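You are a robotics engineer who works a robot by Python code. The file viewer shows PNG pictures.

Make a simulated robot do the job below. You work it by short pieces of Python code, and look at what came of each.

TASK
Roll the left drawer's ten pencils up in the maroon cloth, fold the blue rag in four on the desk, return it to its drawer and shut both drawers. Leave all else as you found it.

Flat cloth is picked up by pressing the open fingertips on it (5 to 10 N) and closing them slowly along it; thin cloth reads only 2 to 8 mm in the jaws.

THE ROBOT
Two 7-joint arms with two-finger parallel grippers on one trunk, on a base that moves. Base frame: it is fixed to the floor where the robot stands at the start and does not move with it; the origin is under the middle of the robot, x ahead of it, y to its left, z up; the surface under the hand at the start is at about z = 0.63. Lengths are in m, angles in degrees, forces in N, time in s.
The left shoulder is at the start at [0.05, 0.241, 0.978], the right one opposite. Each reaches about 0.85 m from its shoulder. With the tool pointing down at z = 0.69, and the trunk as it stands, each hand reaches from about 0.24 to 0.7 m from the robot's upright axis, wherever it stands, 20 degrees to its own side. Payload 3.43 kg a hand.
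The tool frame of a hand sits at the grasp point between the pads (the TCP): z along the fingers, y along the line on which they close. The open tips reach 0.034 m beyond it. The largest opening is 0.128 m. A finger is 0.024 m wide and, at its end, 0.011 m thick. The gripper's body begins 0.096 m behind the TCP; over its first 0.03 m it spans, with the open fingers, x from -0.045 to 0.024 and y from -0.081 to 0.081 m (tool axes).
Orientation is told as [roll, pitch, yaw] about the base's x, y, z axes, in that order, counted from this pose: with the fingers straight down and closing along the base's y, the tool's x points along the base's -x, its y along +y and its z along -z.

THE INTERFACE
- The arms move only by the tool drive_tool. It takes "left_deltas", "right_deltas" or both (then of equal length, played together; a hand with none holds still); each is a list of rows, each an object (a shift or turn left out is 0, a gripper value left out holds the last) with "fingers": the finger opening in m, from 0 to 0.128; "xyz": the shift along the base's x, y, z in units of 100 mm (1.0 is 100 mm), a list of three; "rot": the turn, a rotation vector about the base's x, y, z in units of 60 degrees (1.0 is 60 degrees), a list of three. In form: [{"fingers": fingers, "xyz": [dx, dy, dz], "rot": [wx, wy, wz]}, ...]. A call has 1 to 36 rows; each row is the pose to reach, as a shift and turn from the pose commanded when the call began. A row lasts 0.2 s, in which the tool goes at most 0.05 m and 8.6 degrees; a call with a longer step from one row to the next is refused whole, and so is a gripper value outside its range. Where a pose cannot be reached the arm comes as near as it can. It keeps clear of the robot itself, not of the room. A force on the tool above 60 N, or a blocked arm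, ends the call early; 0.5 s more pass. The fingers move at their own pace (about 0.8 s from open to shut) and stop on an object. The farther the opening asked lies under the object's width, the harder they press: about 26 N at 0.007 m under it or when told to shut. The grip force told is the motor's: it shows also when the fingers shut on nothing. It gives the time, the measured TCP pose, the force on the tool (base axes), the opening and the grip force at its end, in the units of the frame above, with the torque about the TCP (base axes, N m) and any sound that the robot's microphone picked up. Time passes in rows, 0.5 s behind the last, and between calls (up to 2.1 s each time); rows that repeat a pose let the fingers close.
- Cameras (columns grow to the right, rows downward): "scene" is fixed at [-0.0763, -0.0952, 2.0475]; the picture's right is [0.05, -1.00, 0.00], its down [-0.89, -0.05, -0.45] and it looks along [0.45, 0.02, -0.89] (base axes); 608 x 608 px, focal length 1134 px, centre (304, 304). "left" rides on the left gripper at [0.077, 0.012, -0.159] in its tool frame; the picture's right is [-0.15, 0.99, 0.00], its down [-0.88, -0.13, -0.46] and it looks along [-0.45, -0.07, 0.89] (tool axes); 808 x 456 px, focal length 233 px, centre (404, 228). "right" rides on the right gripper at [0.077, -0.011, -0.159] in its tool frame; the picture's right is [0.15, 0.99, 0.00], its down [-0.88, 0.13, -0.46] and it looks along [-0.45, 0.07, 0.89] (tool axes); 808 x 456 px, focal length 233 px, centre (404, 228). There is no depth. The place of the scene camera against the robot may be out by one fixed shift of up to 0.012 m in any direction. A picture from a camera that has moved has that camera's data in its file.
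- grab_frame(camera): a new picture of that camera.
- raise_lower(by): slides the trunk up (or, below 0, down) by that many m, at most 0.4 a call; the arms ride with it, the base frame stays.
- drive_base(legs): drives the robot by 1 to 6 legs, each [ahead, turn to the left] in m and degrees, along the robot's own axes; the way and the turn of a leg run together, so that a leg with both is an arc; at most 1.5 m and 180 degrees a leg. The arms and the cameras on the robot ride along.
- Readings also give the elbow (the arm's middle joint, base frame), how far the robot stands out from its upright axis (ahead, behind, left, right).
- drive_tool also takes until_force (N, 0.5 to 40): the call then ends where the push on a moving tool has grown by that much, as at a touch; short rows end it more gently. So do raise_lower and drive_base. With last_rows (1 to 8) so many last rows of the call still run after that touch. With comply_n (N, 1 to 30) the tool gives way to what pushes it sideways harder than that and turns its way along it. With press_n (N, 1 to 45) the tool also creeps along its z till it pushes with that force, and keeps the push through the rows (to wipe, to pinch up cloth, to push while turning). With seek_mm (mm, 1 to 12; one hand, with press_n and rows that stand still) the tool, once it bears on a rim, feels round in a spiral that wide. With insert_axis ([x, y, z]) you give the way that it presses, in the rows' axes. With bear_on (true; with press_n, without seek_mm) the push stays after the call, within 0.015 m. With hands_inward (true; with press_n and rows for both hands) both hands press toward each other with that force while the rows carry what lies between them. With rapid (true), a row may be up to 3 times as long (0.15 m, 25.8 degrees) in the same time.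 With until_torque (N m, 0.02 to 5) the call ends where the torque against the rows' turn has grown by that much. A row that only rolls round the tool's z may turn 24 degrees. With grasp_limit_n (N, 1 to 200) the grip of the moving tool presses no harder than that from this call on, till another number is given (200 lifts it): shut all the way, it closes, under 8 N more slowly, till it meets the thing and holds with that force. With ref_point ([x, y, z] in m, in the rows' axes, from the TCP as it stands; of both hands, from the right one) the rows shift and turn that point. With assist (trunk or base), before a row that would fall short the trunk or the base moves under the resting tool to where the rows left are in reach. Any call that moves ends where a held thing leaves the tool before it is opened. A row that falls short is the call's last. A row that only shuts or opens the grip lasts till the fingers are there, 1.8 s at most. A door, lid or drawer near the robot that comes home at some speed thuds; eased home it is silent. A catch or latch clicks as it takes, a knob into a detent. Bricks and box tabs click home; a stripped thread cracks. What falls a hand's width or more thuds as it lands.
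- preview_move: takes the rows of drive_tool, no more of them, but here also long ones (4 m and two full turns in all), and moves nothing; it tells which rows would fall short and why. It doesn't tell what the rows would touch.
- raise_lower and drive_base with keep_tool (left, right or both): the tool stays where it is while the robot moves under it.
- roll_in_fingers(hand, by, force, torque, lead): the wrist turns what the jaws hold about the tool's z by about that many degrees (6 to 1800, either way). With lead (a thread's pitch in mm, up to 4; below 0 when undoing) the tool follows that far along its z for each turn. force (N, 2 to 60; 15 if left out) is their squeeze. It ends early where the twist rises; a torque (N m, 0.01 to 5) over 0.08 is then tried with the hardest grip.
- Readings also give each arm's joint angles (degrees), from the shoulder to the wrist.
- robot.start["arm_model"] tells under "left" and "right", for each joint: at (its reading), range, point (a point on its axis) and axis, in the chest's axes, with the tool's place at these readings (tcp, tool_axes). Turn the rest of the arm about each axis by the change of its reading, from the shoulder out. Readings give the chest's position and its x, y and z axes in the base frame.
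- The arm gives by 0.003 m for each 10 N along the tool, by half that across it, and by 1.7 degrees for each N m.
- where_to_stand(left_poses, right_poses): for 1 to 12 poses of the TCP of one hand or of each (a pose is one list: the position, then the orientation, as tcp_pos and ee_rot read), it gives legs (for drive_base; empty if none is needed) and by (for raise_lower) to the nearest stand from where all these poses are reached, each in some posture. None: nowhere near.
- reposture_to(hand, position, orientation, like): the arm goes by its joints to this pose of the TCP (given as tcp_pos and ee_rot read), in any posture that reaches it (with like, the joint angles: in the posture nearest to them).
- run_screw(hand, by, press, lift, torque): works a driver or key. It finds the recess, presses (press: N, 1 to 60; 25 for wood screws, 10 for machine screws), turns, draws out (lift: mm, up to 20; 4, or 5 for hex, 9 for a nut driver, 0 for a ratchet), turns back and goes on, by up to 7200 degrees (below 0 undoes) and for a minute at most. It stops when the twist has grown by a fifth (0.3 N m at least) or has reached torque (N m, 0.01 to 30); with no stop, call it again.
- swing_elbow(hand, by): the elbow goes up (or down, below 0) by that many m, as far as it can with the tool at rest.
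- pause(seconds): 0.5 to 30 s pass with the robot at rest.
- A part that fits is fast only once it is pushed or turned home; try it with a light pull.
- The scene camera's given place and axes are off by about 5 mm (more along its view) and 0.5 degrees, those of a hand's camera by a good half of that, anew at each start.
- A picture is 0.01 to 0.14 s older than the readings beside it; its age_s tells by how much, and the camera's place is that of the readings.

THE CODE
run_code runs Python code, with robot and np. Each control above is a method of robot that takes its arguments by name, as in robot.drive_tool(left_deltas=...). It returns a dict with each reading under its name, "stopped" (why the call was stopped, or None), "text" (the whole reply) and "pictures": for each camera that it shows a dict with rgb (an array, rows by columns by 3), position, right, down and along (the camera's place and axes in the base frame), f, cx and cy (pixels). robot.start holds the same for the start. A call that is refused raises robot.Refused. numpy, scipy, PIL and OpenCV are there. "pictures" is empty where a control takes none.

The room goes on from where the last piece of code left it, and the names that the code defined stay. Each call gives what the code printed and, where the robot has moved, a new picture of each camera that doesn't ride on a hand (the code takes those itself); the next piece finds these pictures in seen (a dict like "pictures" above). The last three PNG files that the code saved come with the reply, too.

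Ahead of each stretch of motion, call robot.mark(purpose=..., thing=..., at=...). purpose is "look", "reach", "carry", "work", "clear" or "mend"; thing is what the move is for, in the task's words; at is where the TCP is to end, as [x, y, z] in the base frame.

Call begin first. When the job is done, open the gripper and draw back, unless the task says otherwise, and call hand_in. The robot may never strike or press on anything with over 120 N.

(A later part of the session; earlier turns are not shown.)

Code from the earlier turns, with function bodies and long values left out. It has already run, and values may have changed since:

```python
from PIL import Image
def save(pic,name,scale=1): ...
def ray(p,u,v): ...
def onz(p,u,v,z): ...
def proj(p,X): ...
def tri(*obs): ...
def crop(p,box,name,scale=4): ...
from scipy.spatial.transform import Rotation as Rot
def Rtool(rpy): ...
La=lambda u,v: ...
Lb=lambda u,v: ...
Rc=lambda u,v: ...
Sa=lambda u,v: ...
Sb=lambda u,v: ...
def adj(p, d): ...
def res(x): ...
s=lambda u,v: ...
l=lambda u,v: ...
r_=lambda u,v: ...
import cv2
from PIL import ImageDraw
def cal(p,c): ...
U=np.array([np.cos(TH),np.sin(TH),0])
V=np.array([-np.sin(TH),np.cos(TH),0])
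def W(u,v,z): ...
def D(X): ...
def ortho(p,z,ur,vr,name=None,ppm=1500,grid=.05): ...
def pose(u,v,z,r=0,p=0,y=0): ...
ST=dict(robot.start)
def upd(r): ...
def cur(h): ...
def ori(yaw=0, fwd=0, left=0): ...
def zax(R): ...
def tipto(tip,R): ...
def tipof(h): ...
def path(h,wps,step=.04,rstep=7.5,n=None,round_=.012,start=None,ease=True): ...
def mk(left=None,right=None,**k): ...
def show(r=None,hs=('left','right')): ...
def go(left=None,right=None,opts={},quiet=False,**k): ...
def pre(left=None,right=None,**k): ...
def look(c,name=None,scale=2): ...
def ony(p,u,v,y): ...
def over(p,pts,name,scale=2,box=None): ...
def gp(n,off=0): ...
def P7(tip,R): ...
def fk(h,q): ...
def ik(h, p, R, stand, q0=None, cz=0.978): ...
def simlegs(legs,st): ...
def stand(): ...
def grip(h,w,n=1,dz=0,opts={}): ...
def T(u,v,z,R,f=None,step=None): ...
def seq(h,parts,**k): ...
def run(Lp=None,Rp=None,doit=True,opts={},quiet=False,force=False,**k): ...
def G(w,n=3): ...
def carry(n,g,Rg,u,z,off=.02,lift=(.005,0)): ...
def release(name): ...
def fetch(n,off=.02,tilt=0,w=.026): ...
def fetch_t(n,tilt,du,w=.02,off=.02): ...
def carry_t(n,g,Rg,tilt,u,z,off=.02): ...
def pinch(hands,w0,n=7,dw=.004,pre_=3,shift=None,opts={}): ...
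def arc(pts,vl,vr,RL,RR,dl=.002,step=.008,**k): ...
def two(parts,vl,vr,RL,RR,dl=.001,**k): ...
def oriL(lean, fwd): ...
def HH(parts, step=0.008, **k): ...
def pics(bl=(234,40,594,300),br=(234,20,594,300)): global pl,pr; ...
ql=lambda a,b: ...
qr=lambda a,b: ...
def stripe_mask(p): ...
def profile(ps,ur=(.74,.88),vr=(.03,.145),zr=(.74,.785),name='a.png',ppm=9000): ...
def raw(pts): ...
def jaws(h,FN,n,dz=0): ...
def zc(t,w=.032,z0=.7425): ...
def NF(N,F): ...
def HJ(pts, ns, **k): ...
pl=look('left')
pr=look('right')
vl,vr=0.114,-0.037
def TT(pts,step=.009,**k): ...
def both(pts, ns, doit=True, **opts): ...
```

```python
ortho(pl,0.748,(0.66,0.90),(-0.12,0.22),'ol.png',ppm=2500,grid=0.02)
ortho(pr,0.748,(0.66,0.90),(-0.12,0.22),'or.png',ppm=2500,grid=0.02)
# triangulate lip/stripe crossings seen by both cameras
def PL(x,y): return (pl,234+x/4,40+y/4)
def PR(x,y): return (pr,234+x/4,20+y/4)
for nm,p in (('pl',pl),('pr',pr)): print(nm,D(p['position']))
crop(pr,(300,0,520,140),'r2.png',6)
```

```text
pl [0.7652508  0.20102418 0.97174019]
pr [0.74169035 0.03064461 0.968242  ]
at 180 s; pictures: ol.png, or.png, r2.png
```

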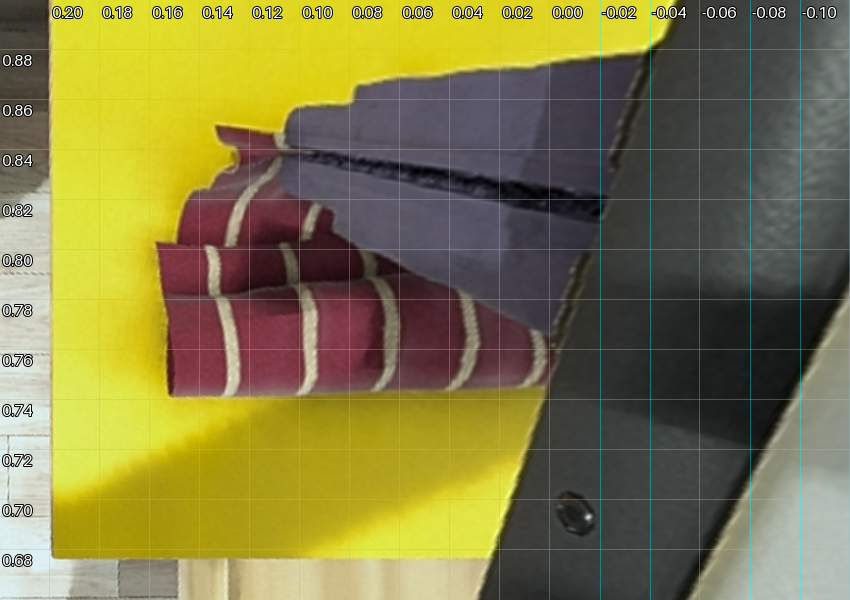

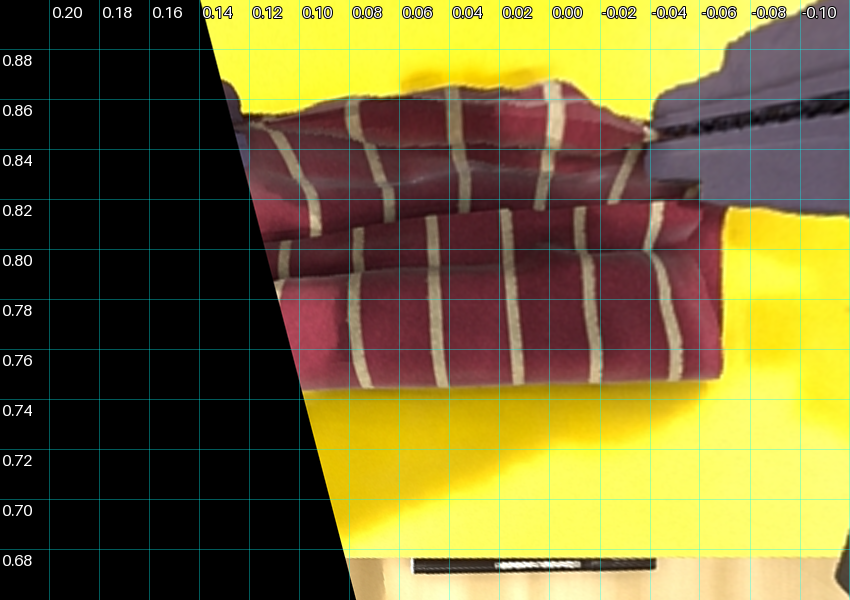

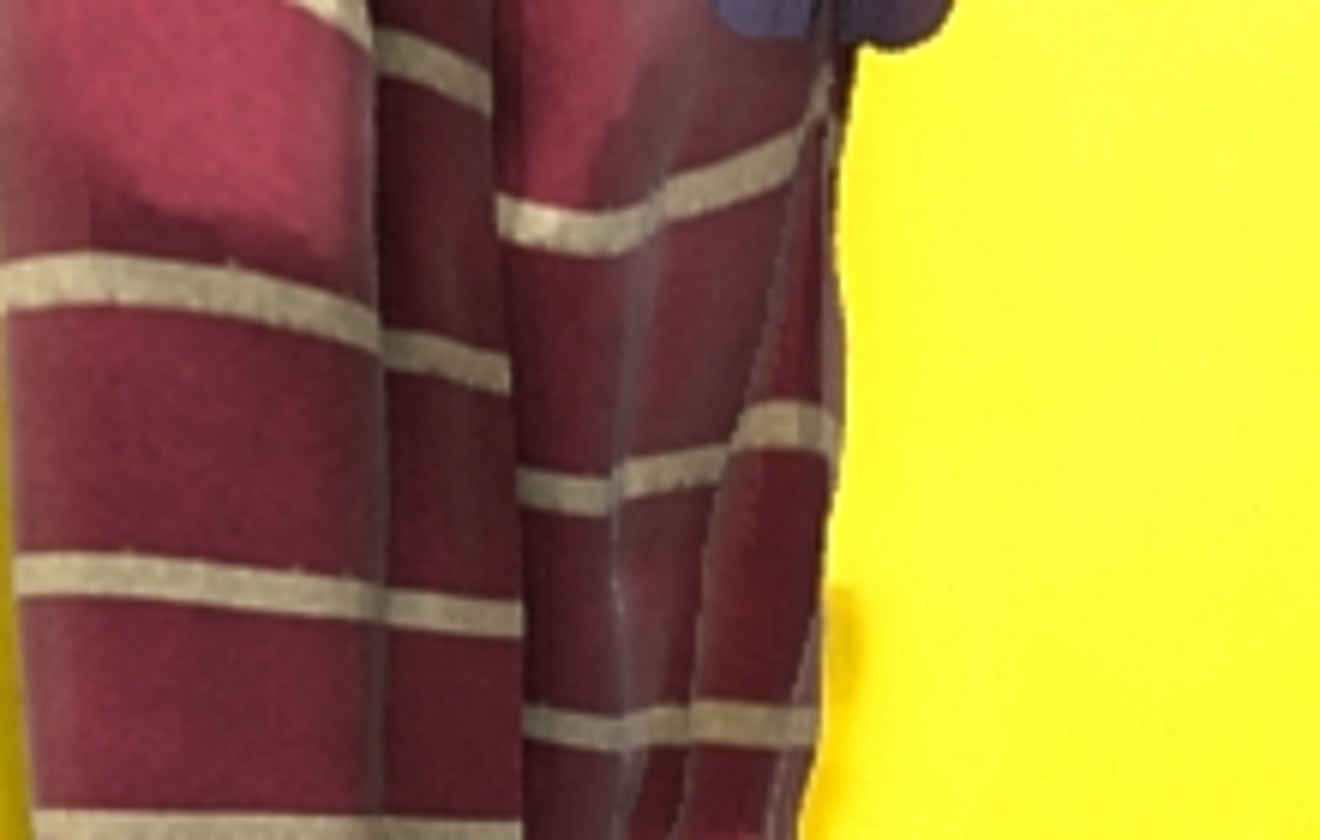

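```python
vl,vr=0.119,-0.032
robot.mark(purpose='work',thing='maroon cloth',at=[float(x) for x in tipto(W(.755,vl,.777),ori(-89,42,-3))])
both([(.80,.794,28),(.775,.787,35),(.755,.777,42)],[3,3,3])
pics()
```

```text
left tip(uvz) [0.7553 0.1188 0.777 ] rot [41.9, -3.6, -79.3] F [0.9, 0.8, 1.5] w 0.002 g 25.9 elbow [0.48, 0.518, 1.016] q [98.9, 29.5, -98.7, 122.2, 51.9, -83.1, 9.2]
right tip(uvz) [ 0.7539 -0.0324  0.7766] rot [41.6, 2.8, -80.2] F [-0.5, 0.3, 0.4] w 0.0018 g 26.2 elbow [0.611, -0.238, 1.008] q [97.2, 32.4, -96.9, 123.8, -128.6, 84.3, 6.7]
["left joints allow a turn about the tool's z of: [210.0, -240.0]", "right joints allow a turn about the tool's z of: [200.0, -210.0]"] t 182.2 base [0.2231, 0.0904, 10.4] chest z 0.9763
at 183 s; pictures: scene, l.png, r.png
```

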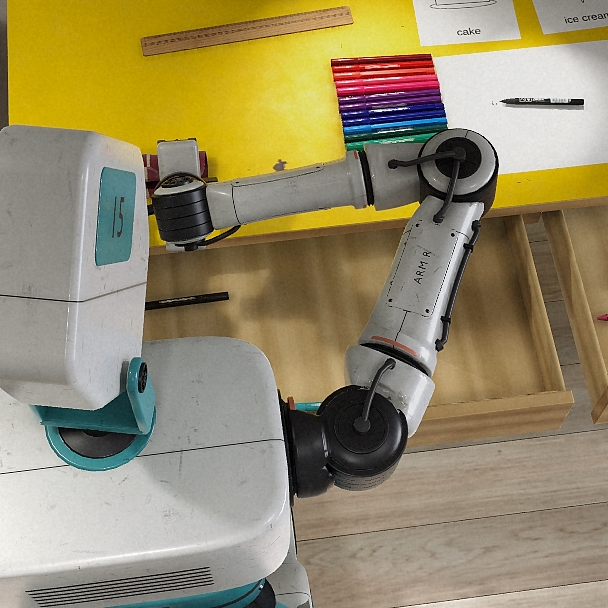

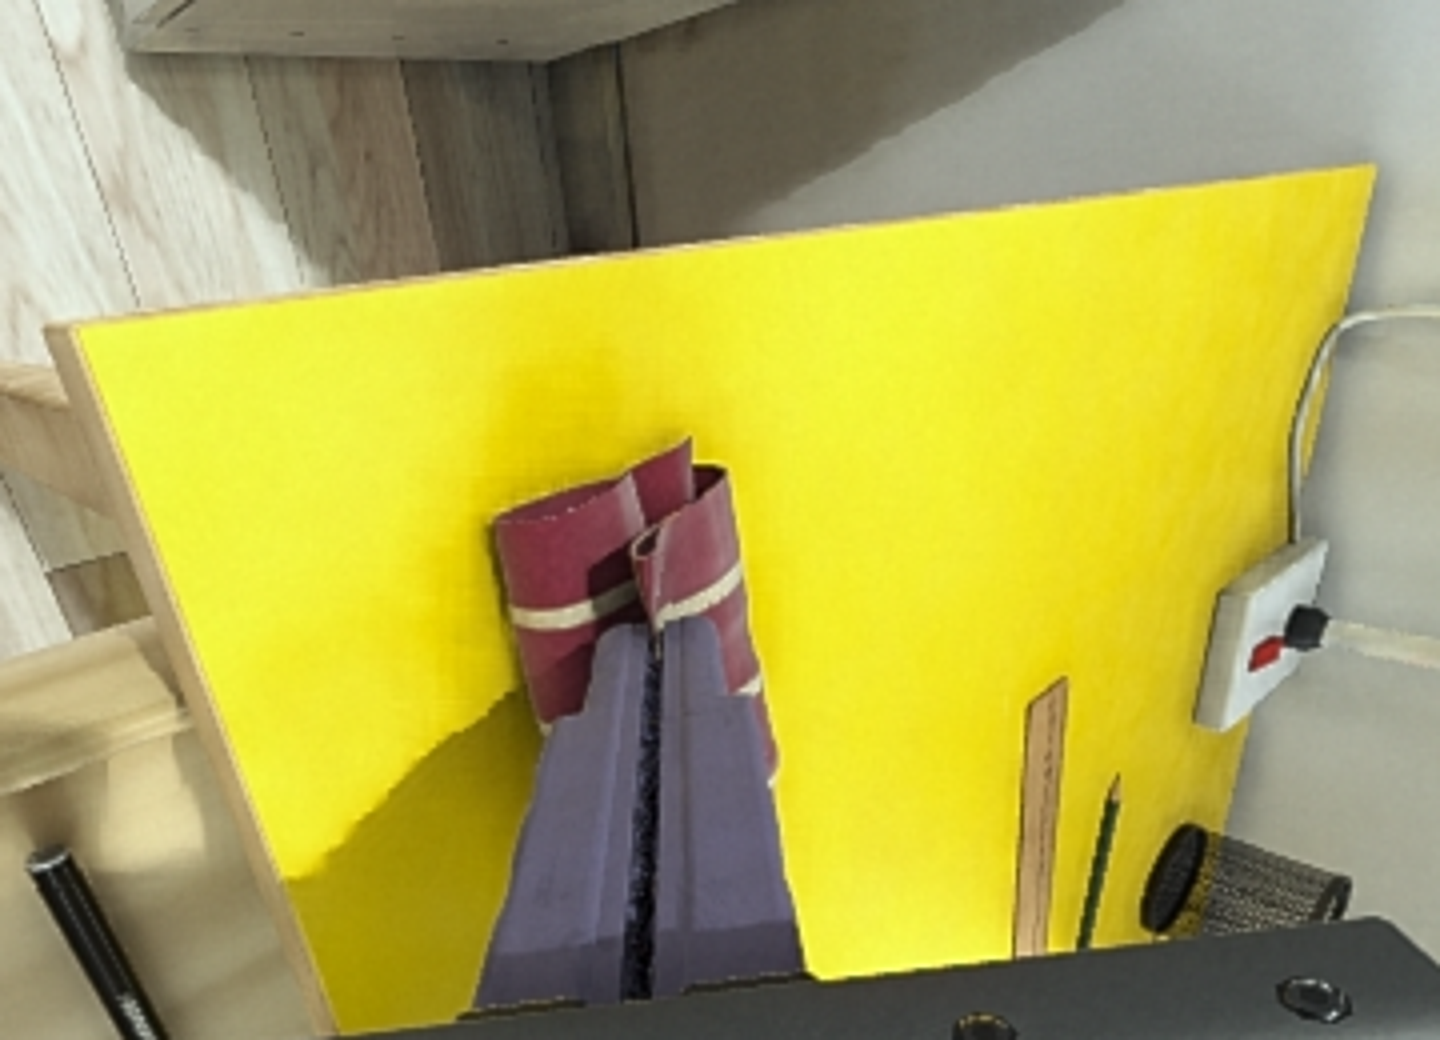

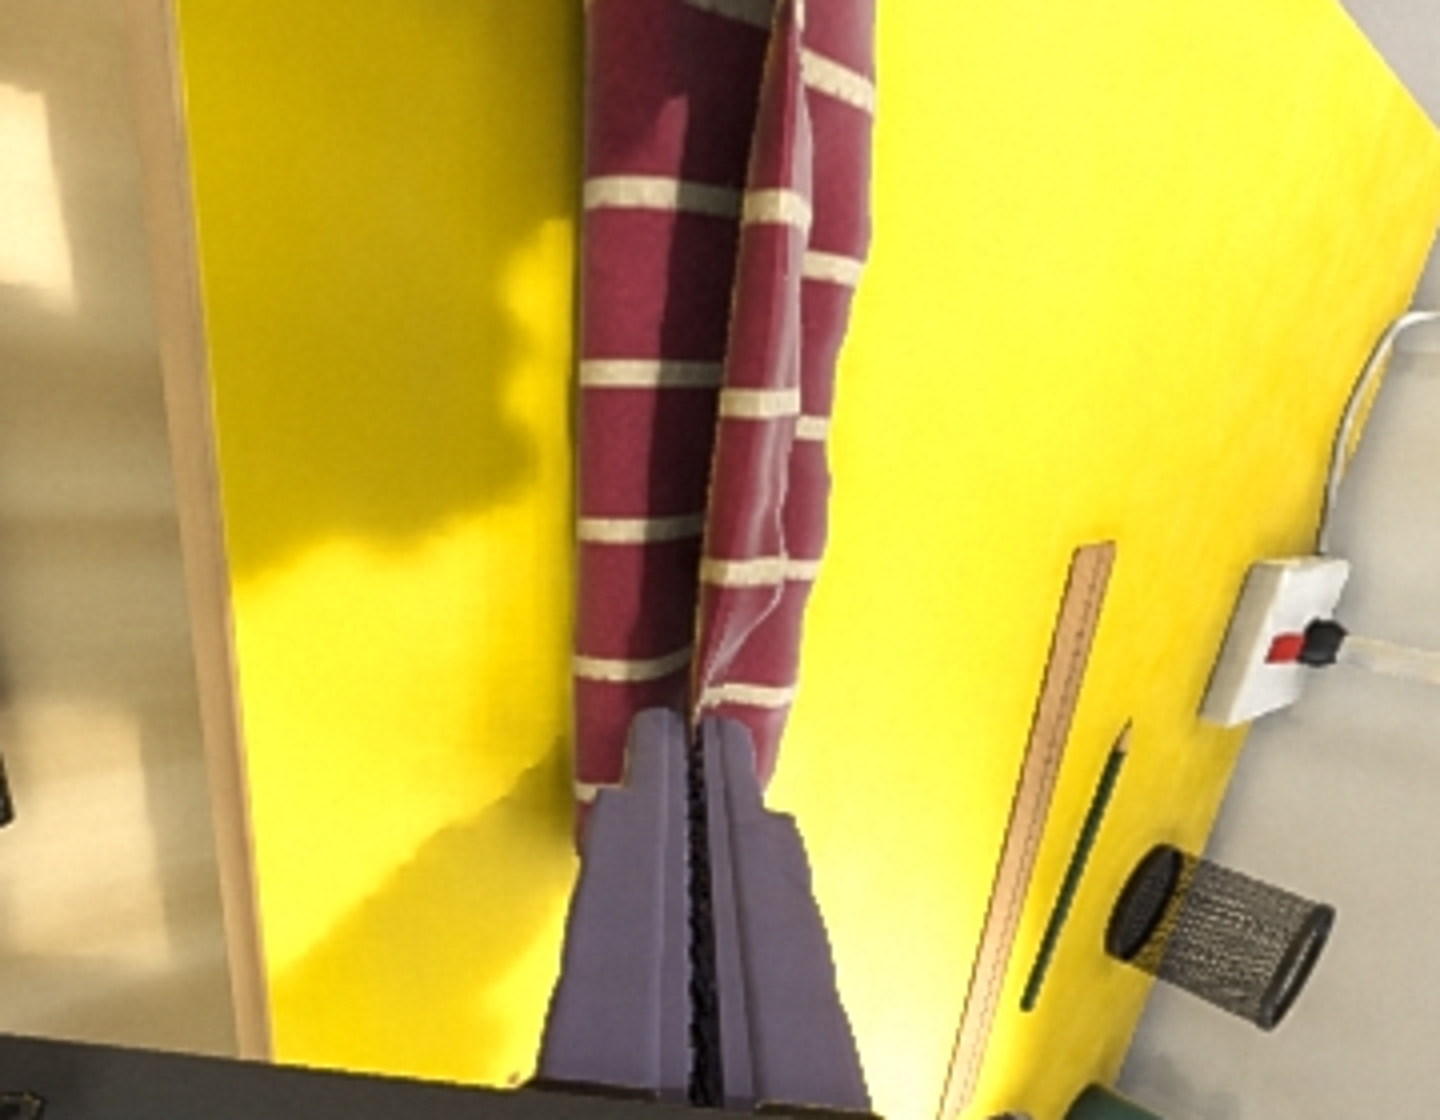

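```python
ortho(pl,0.748,(0.66,0.90),(-0.12,0.22),'ol.png',ppm=2500,grid=0.02)
ortho(pr,0.748,(0.66,0.90),(-0.12,0.22),'or.png',ppm=2500,grid=0.02)
crop(pl,(345,135,435,215),'l2.png',12)
for nm,p in (('pl',pl),('pr',pr)): print(nm,D(p['position']))
```

```text
pl [0.63535088 0.20307845 0.92433996]
pr [0.61846193 0.04017946 0.9137527 ]
at 183 s; pictures: ol.png, or.png, l2.png
```

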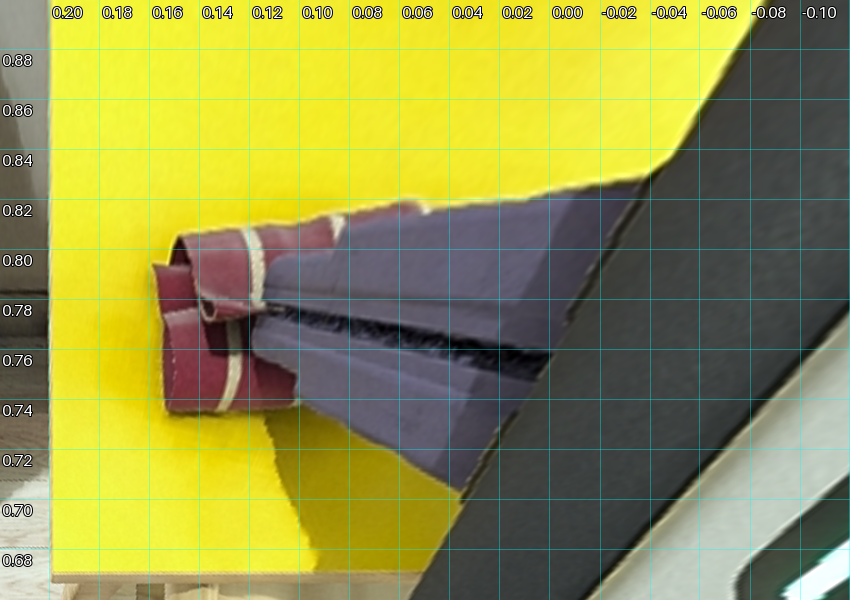

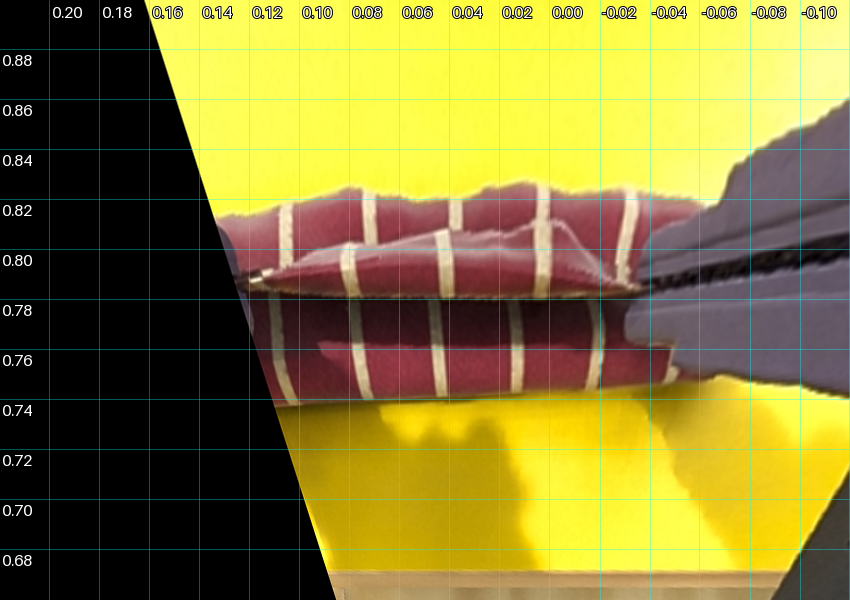

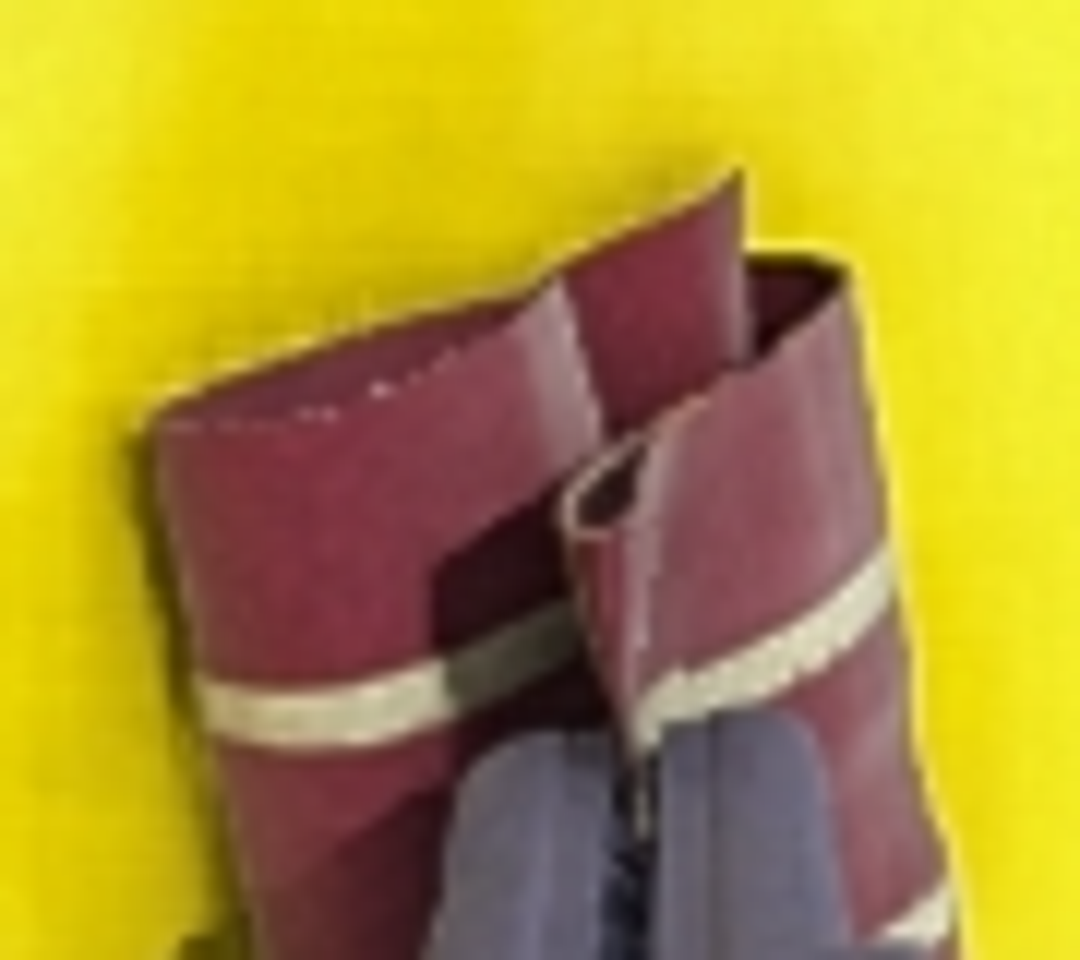

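```python
vl,vr=0.121,-0.030
robot.mark(purpose='work',thing='maroon cloth',at=[float(x) for x in tipto(W(.726,vl,.76),ori(-89,52,-3))])
both([(.739,.770,48),(.726,.760,52)],[3,3])
pics()
ortho(pl,0.748,(0.66,0.90),(-0.12,0.22),None,ppm=2500,grid=0.02)
a=ortho(pl,0.748,(0.66,0.86),(-0.12,0.22),None,ppm=2500,grid=0.02);b=ortho(pr,0.748,(0.66,0.86),(-0.12,0.22),None,ppm=2500,grid=0.02)
Image.fromarray(np.vstack([np.array(a),np.array(b)])).save('o.png')
```

```text
left tip(uvz) [0.7274 0.1217 0.7598] rot [52.2, -3.9, -79.2] F [0.7, 0.5, 3.1] w 0.002 g 26.2 elbow [0.489, 0.51, 0.993] q [94.8, 27.4, -105.6, 132.5, 33.5, -92.0, 22.7]
right tip(uvz) [ 0.7248 -0.029   0.761 ] rot [52.4, 3.3, -80.0] F [-0.4, 0.0, -0.2] w 0.0018 g 25.8 elbow [0.617, -0.223, 0.989] q [93.9, 29.5, -105.0, 134.2, -147.5, 92.6, 21.0]
["left joints allow a turn about the tool's z of: [240.0, -230.0]", "right joints allow a turn about the tool's z of: [180.0, -240.0]"] t 184.3 base [0.2231, 0.0904, 10.4] chest z 0.975
at 186 s; pictures: scene, l.png, r.png, o.png
```

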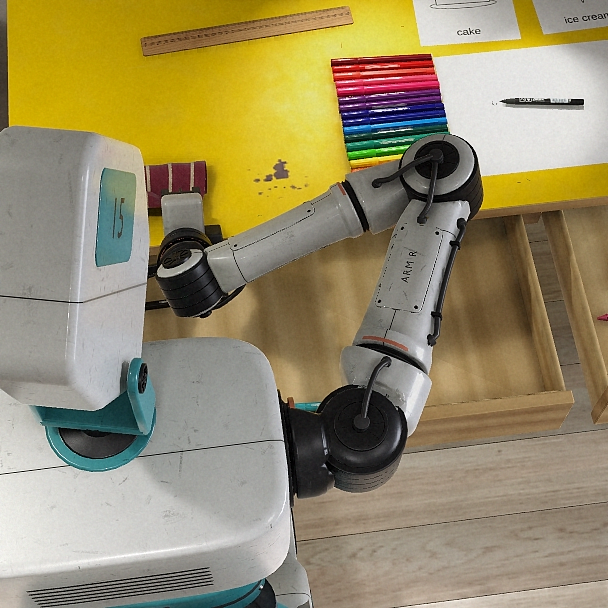

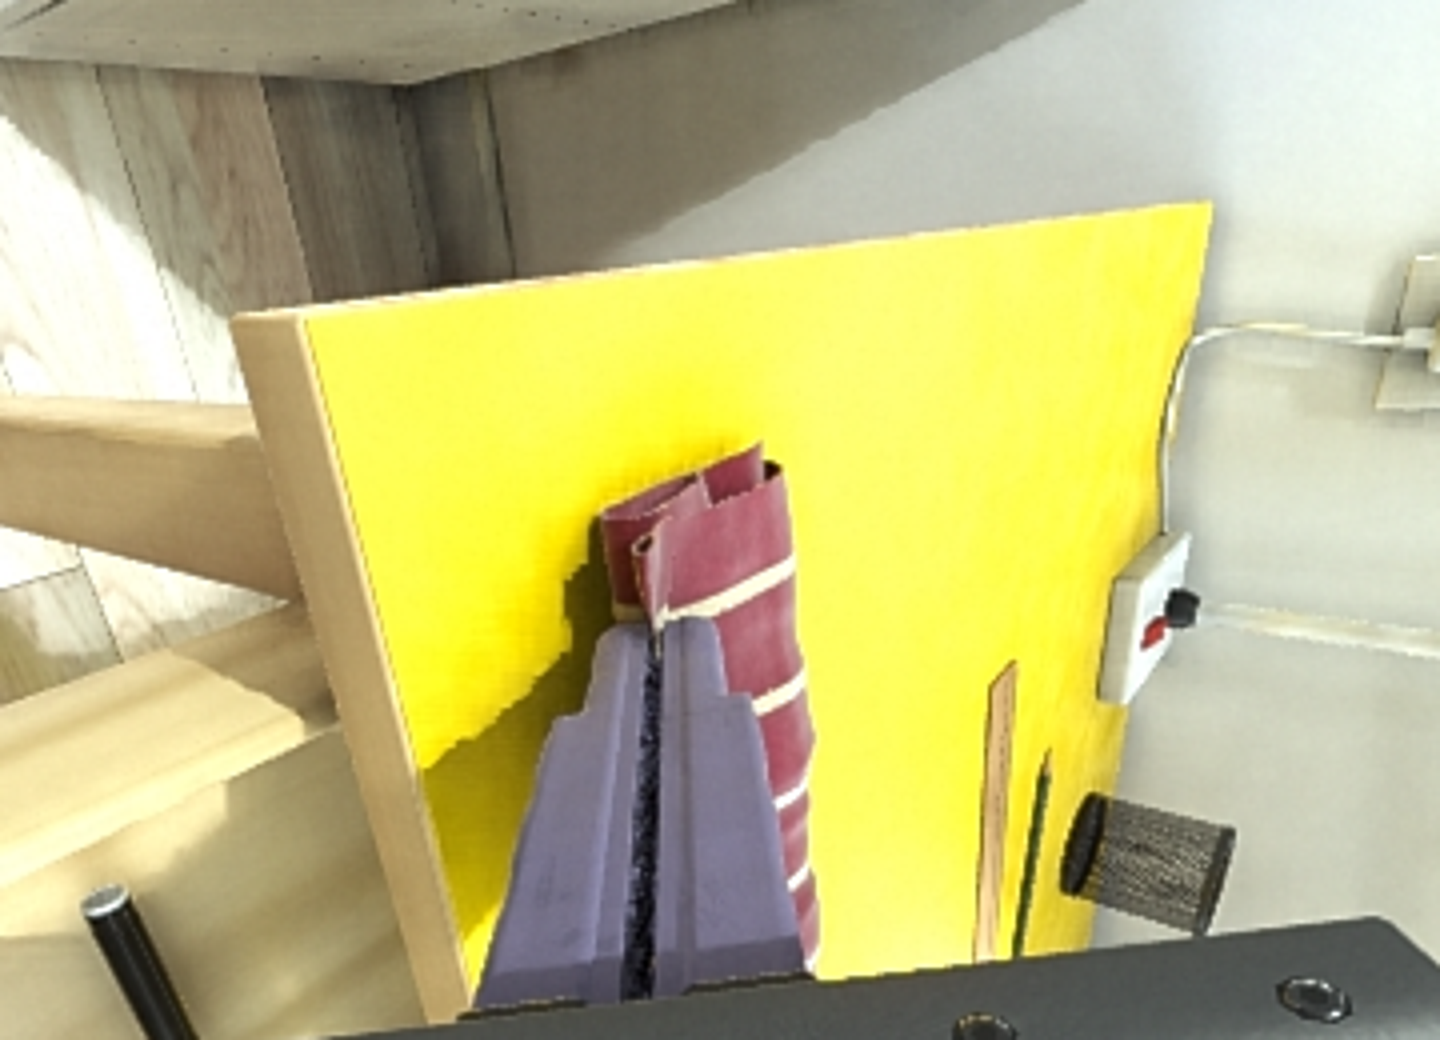

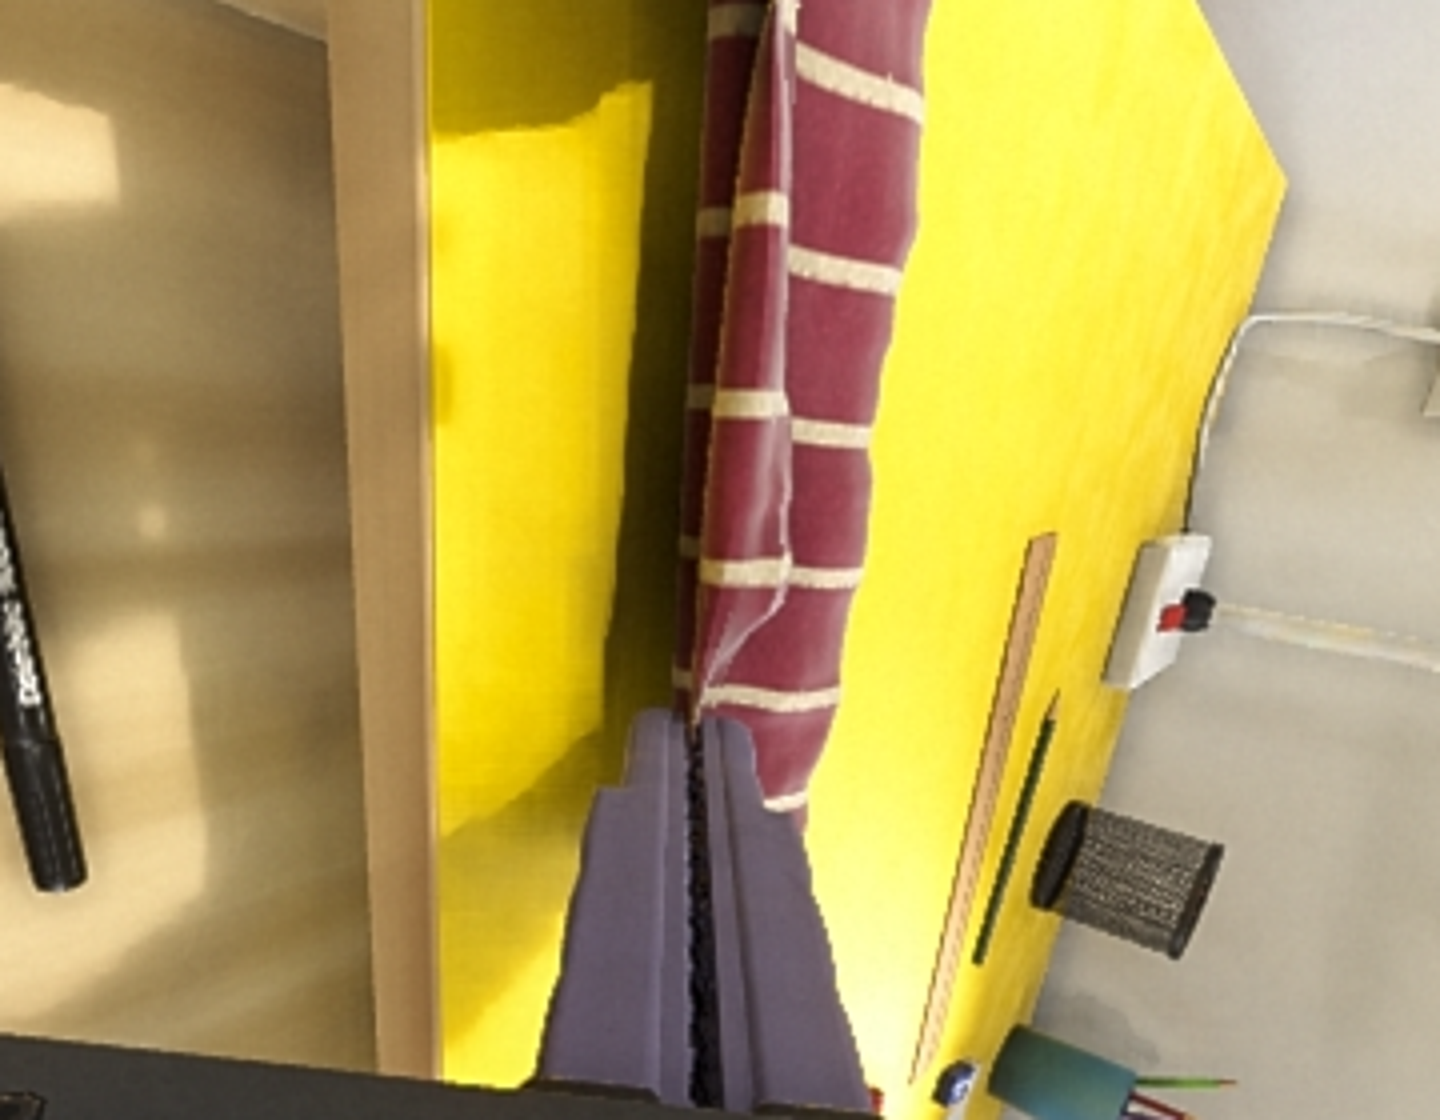

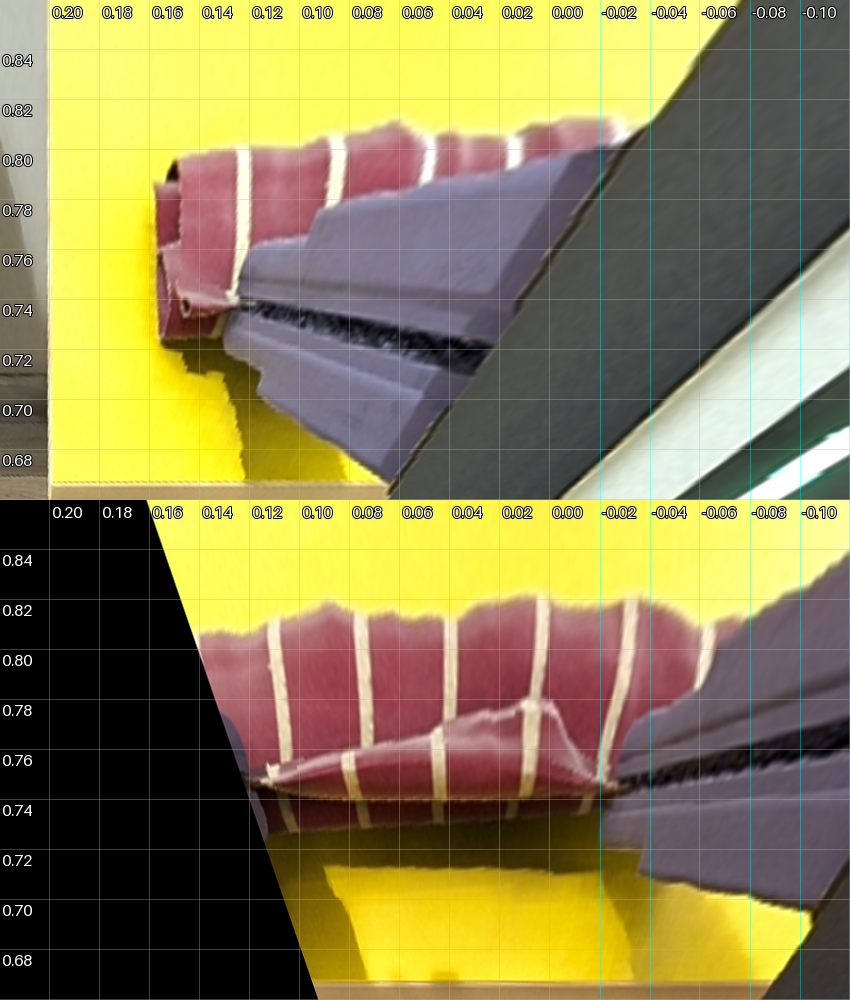

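```python
RLv=ori(-90,8,-45); RRo=ori(0,4,0)
Lp=[G(.016,1),[T(.712,.121,.775,ori(-89,52,-3),.02,.008),T(.715,.16,.815,ori(-90,40,-15),.06,.03),T(.77,.225,.785,RLv,.11,.03)]]
Rp=[G(.016,1),[T(.710,-.030,.776,ori(-90,52,3),.02,.008),T(.71,-.03,.81,ori(-80,40,3),.04,.02),T(.735,.045,.80,RRo,.095,.03)]]
run(Lp,Rp,doit=False,step=.03,round_=.015)
for h,p in (('left',Lp),('right',Rp)): print(h,len(seq(h,p,step=.03,round_=.015)))
```

```text
PREVIEW {'left': 14, 'right': 20} every row is in reach
left 14
right 20
at 186 s; pictures: scene
```

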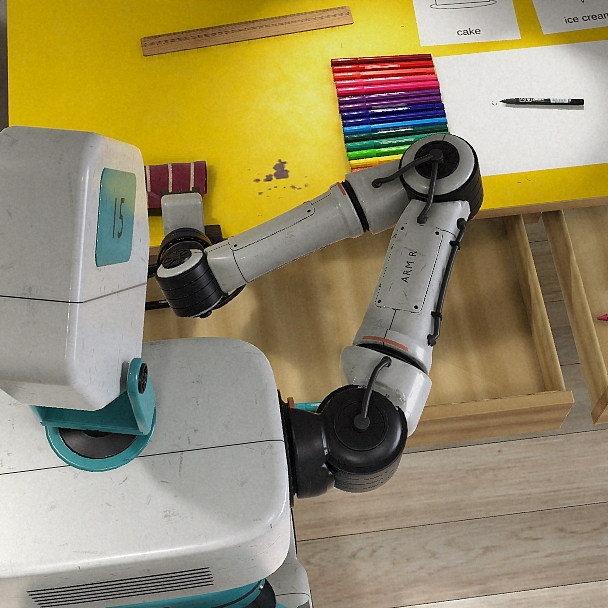

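```python
robot.mark(purpose='clear',thing='maroon cloth',at=[float(x) for x in tipto(W(.735,.045,.80),RRo)])
run(Lp,Rp,step=.03,round_=.015)
pl=look('left');pr=look('right')
crop(pl,(314,150,494,290),'l.png',7);crop(pr,(234,120,574,340),'r.png',4)
ortho(pr,0.752,(0.66,0.86),(-0.12,0.22),'o.png',ppm=2500,grid=0.02)
```

```text
left tip(uvz) [0.7703 0.2238 0.7857] rot [8.2, -45.1, -80.4] F [-0.8, -0.2, 2.2] w 0.11 g 0.0 elbow [0.361, 0.618, 0.964] q [85.2, 58.7, -83.6, 89.1, 124.5, -63.7, -65.3]
right tip(uvz) [0.7347 0.0444 0.799 ] rot [0.1, -4.0, 10.3] F [-1.9, -0.8, 1.2] w 0.0948 g 0.1 elbow [0.62, -0.122, 1.045] q [103.0, 10.6, -91.2, 78.9, -81.4, 92.1, -111.7]
["left joints allow a turn about the tool's z of: [110.0, -260.0]", "right joints allow a turn about the tool's z of: [290.0, -60.0]"] t 190.4 base [0.2231, 0.0904, 10.4] chest z 0.9763
at 190 s; pictures: scene, l.png, r.png, o.png
```

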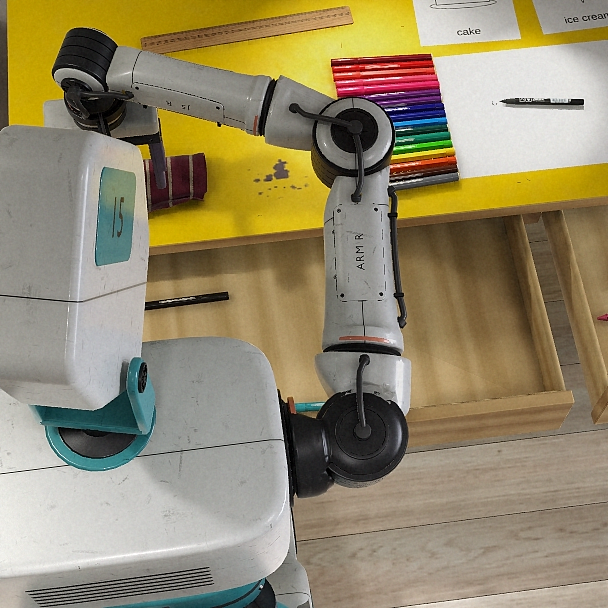

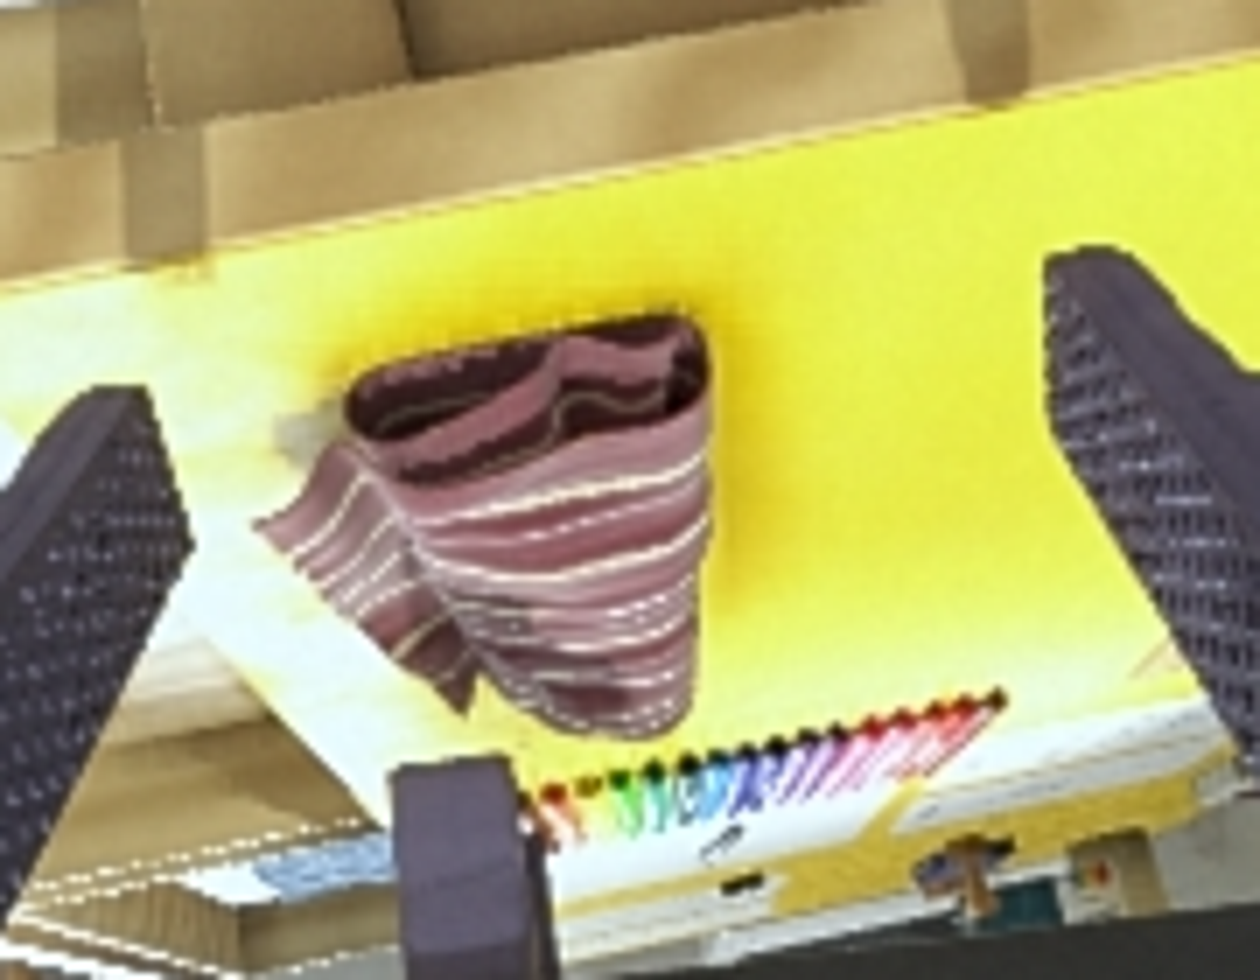

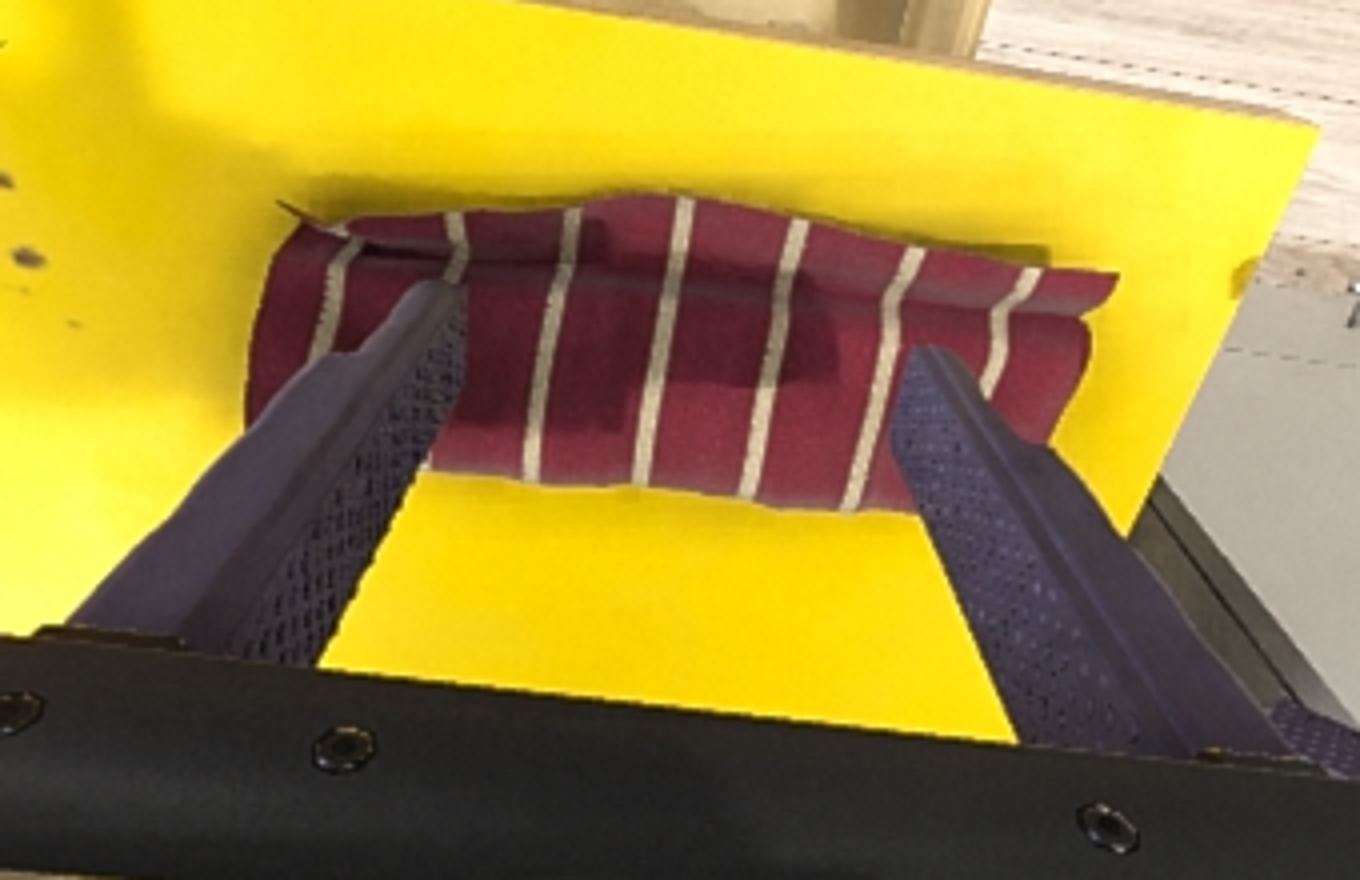

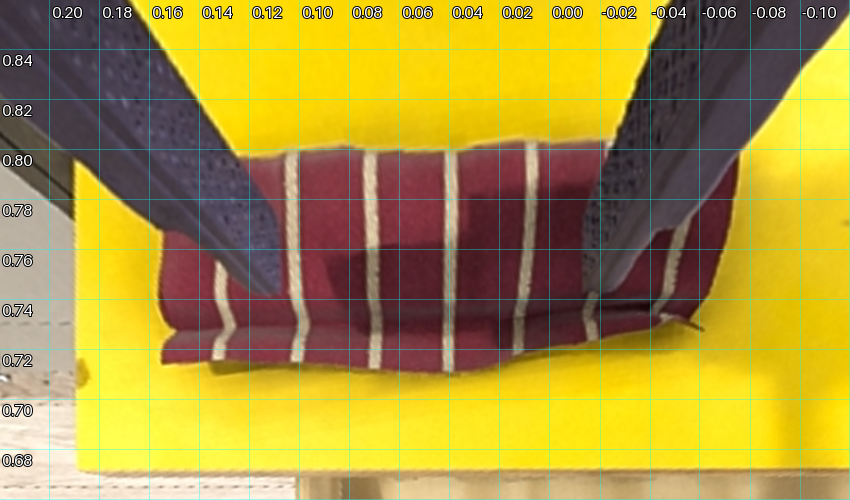

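```python
def section(p,v,ur,zr,name=None,ppm=9000,grid=.01):
    us=np.arange(ur[0],ur[1],1/ppm); zs=np.arange(zr[1],zr[0],-1/ppm)
    zz,uu=np.meshgrid(zs,us,indexing='ij'); X=uu[...,None]*U+v*V+zz[...,None]*np.array([0,0,1.])
    q=proj(p,X)-.5
    im=cv2.remap(p['rgb'],q[...,0].astype('f4'),q[...,1].astype('f4'),cv2.INTER_CUBIC)
    im=(255*(im/255.)**.8).astype('u1')
    im=Image.fromarray(im); d=ImageDraw.Draw(im,'RGBA')
    for u in np.arange(np.ceil(ur[0]/grid)*grid,ur[1],grid):
        x=(u-ur[0])*ppm; d.line([(x,0),(x,im.height)],fill=(0,255,255,70)); d.text((x+2,2),'%.2f'%u,fill=(255,255,255),font_size=16,stroke_width=1,stroke_fill=(0,0,0))
    for z in np.arange(np.ceil(zr[0]/grid)*grid,zr[1],grid):
        y=(zr[1]-z)*ppm; d.line([(0,y),(im.width,y)],fill=(0,255,255,70)); d.text((2,y),'%.2f'%z,fill=(255,255,255),font_size=16,stroke_width=1,stroke_fill=(0,0,0))
    if name: im.save(name)
    return im
section(pl,.156,(.69,.83),(.73,.80),'s.png')
print(D(pl['position']),D(pr['position']))
ortho(pr,0.765,(0.66,0.86),(-0.12,0.22),'o.png',ppm=3500,grid=0.02)
```

```text
[0.75670419 0.41486278 0.86723484] [0.64334312 0.03150487 0.98328198]
at 190 s; pictures: s.png, o.png
```

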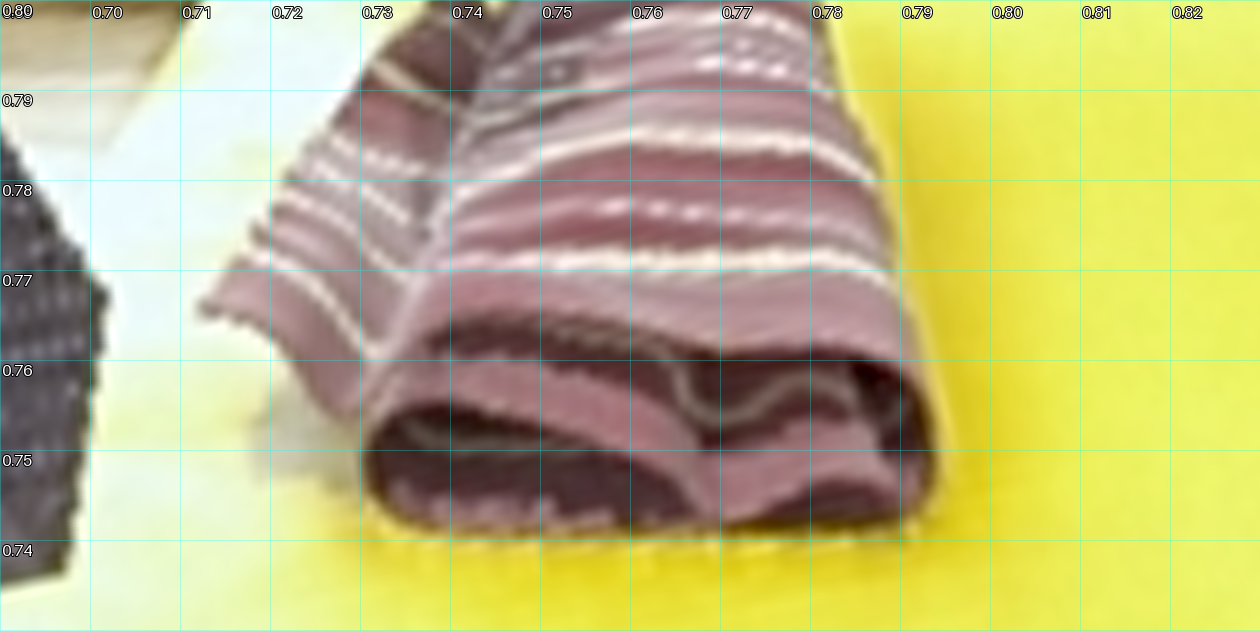

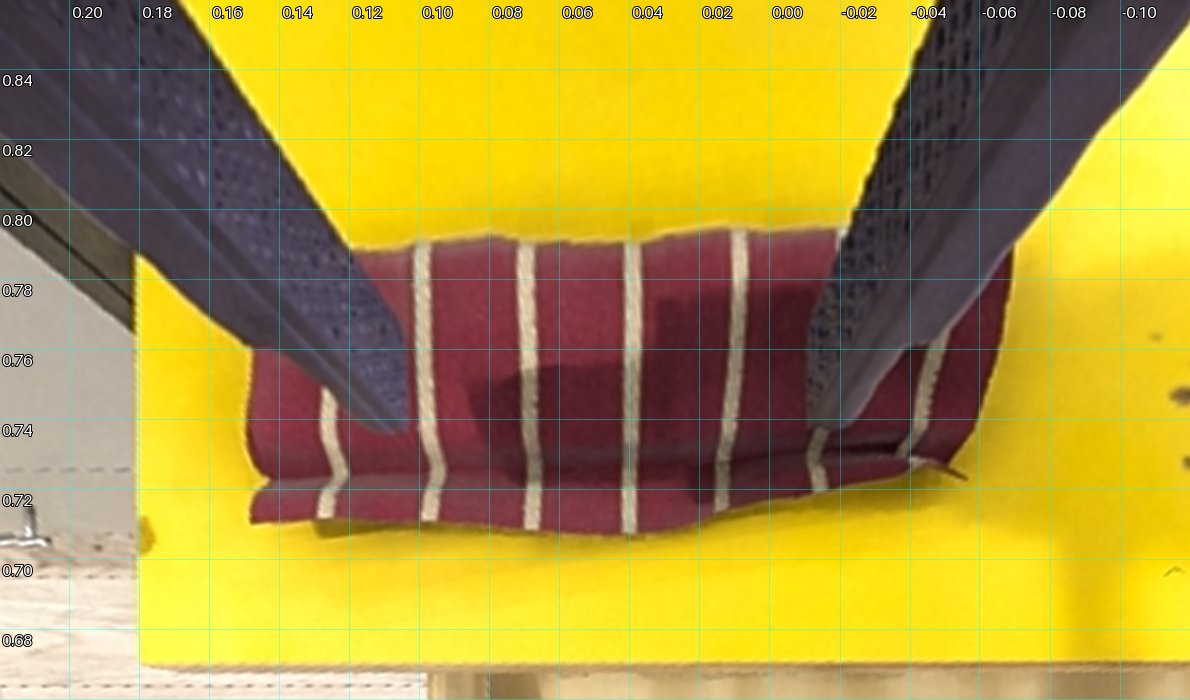

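```python
RRo=ori(1,3,0)
robot.mark(purpose='reach',thing='maroon cloth',at=[float(x) for x in tipto(W(.745,.045,.759),RRo)])
run(None,[[T(.745,.045,.772,RRo,None,.014),T(.745,.045,.759,RRo,None,.005)]],round_=.003,opts={'until_force':6})
def views(ur=(.69,.85),v=.156):
    global pl,pr
    pl=look('left');pr=look('right')
    section(pl,v,ur,(.73,.81),'s.png',ppm=8000)
    crop(pr,(234,120,574,340),'r.png',4)
views()
```

```text
right tip(uvz) [0.746  0.045  0.7594] rot [-0.3, -3.4, 10.8] F [-2.3, -0.7, 1.0] w 0.0948 g 0.1 elbow [0.624, -0.116, 1.024] q [99.2, 9.5, -93.4, 76.4, -84.0, 89.2, -113.9]
["right joints allow a turn about the tool's z of: [290.0, -50.0]"] t 192.7 base [0.2231, 0.0904, 10.4] chest z 0.9763
at 194 s; pictures: scene, s.png, r.png
```

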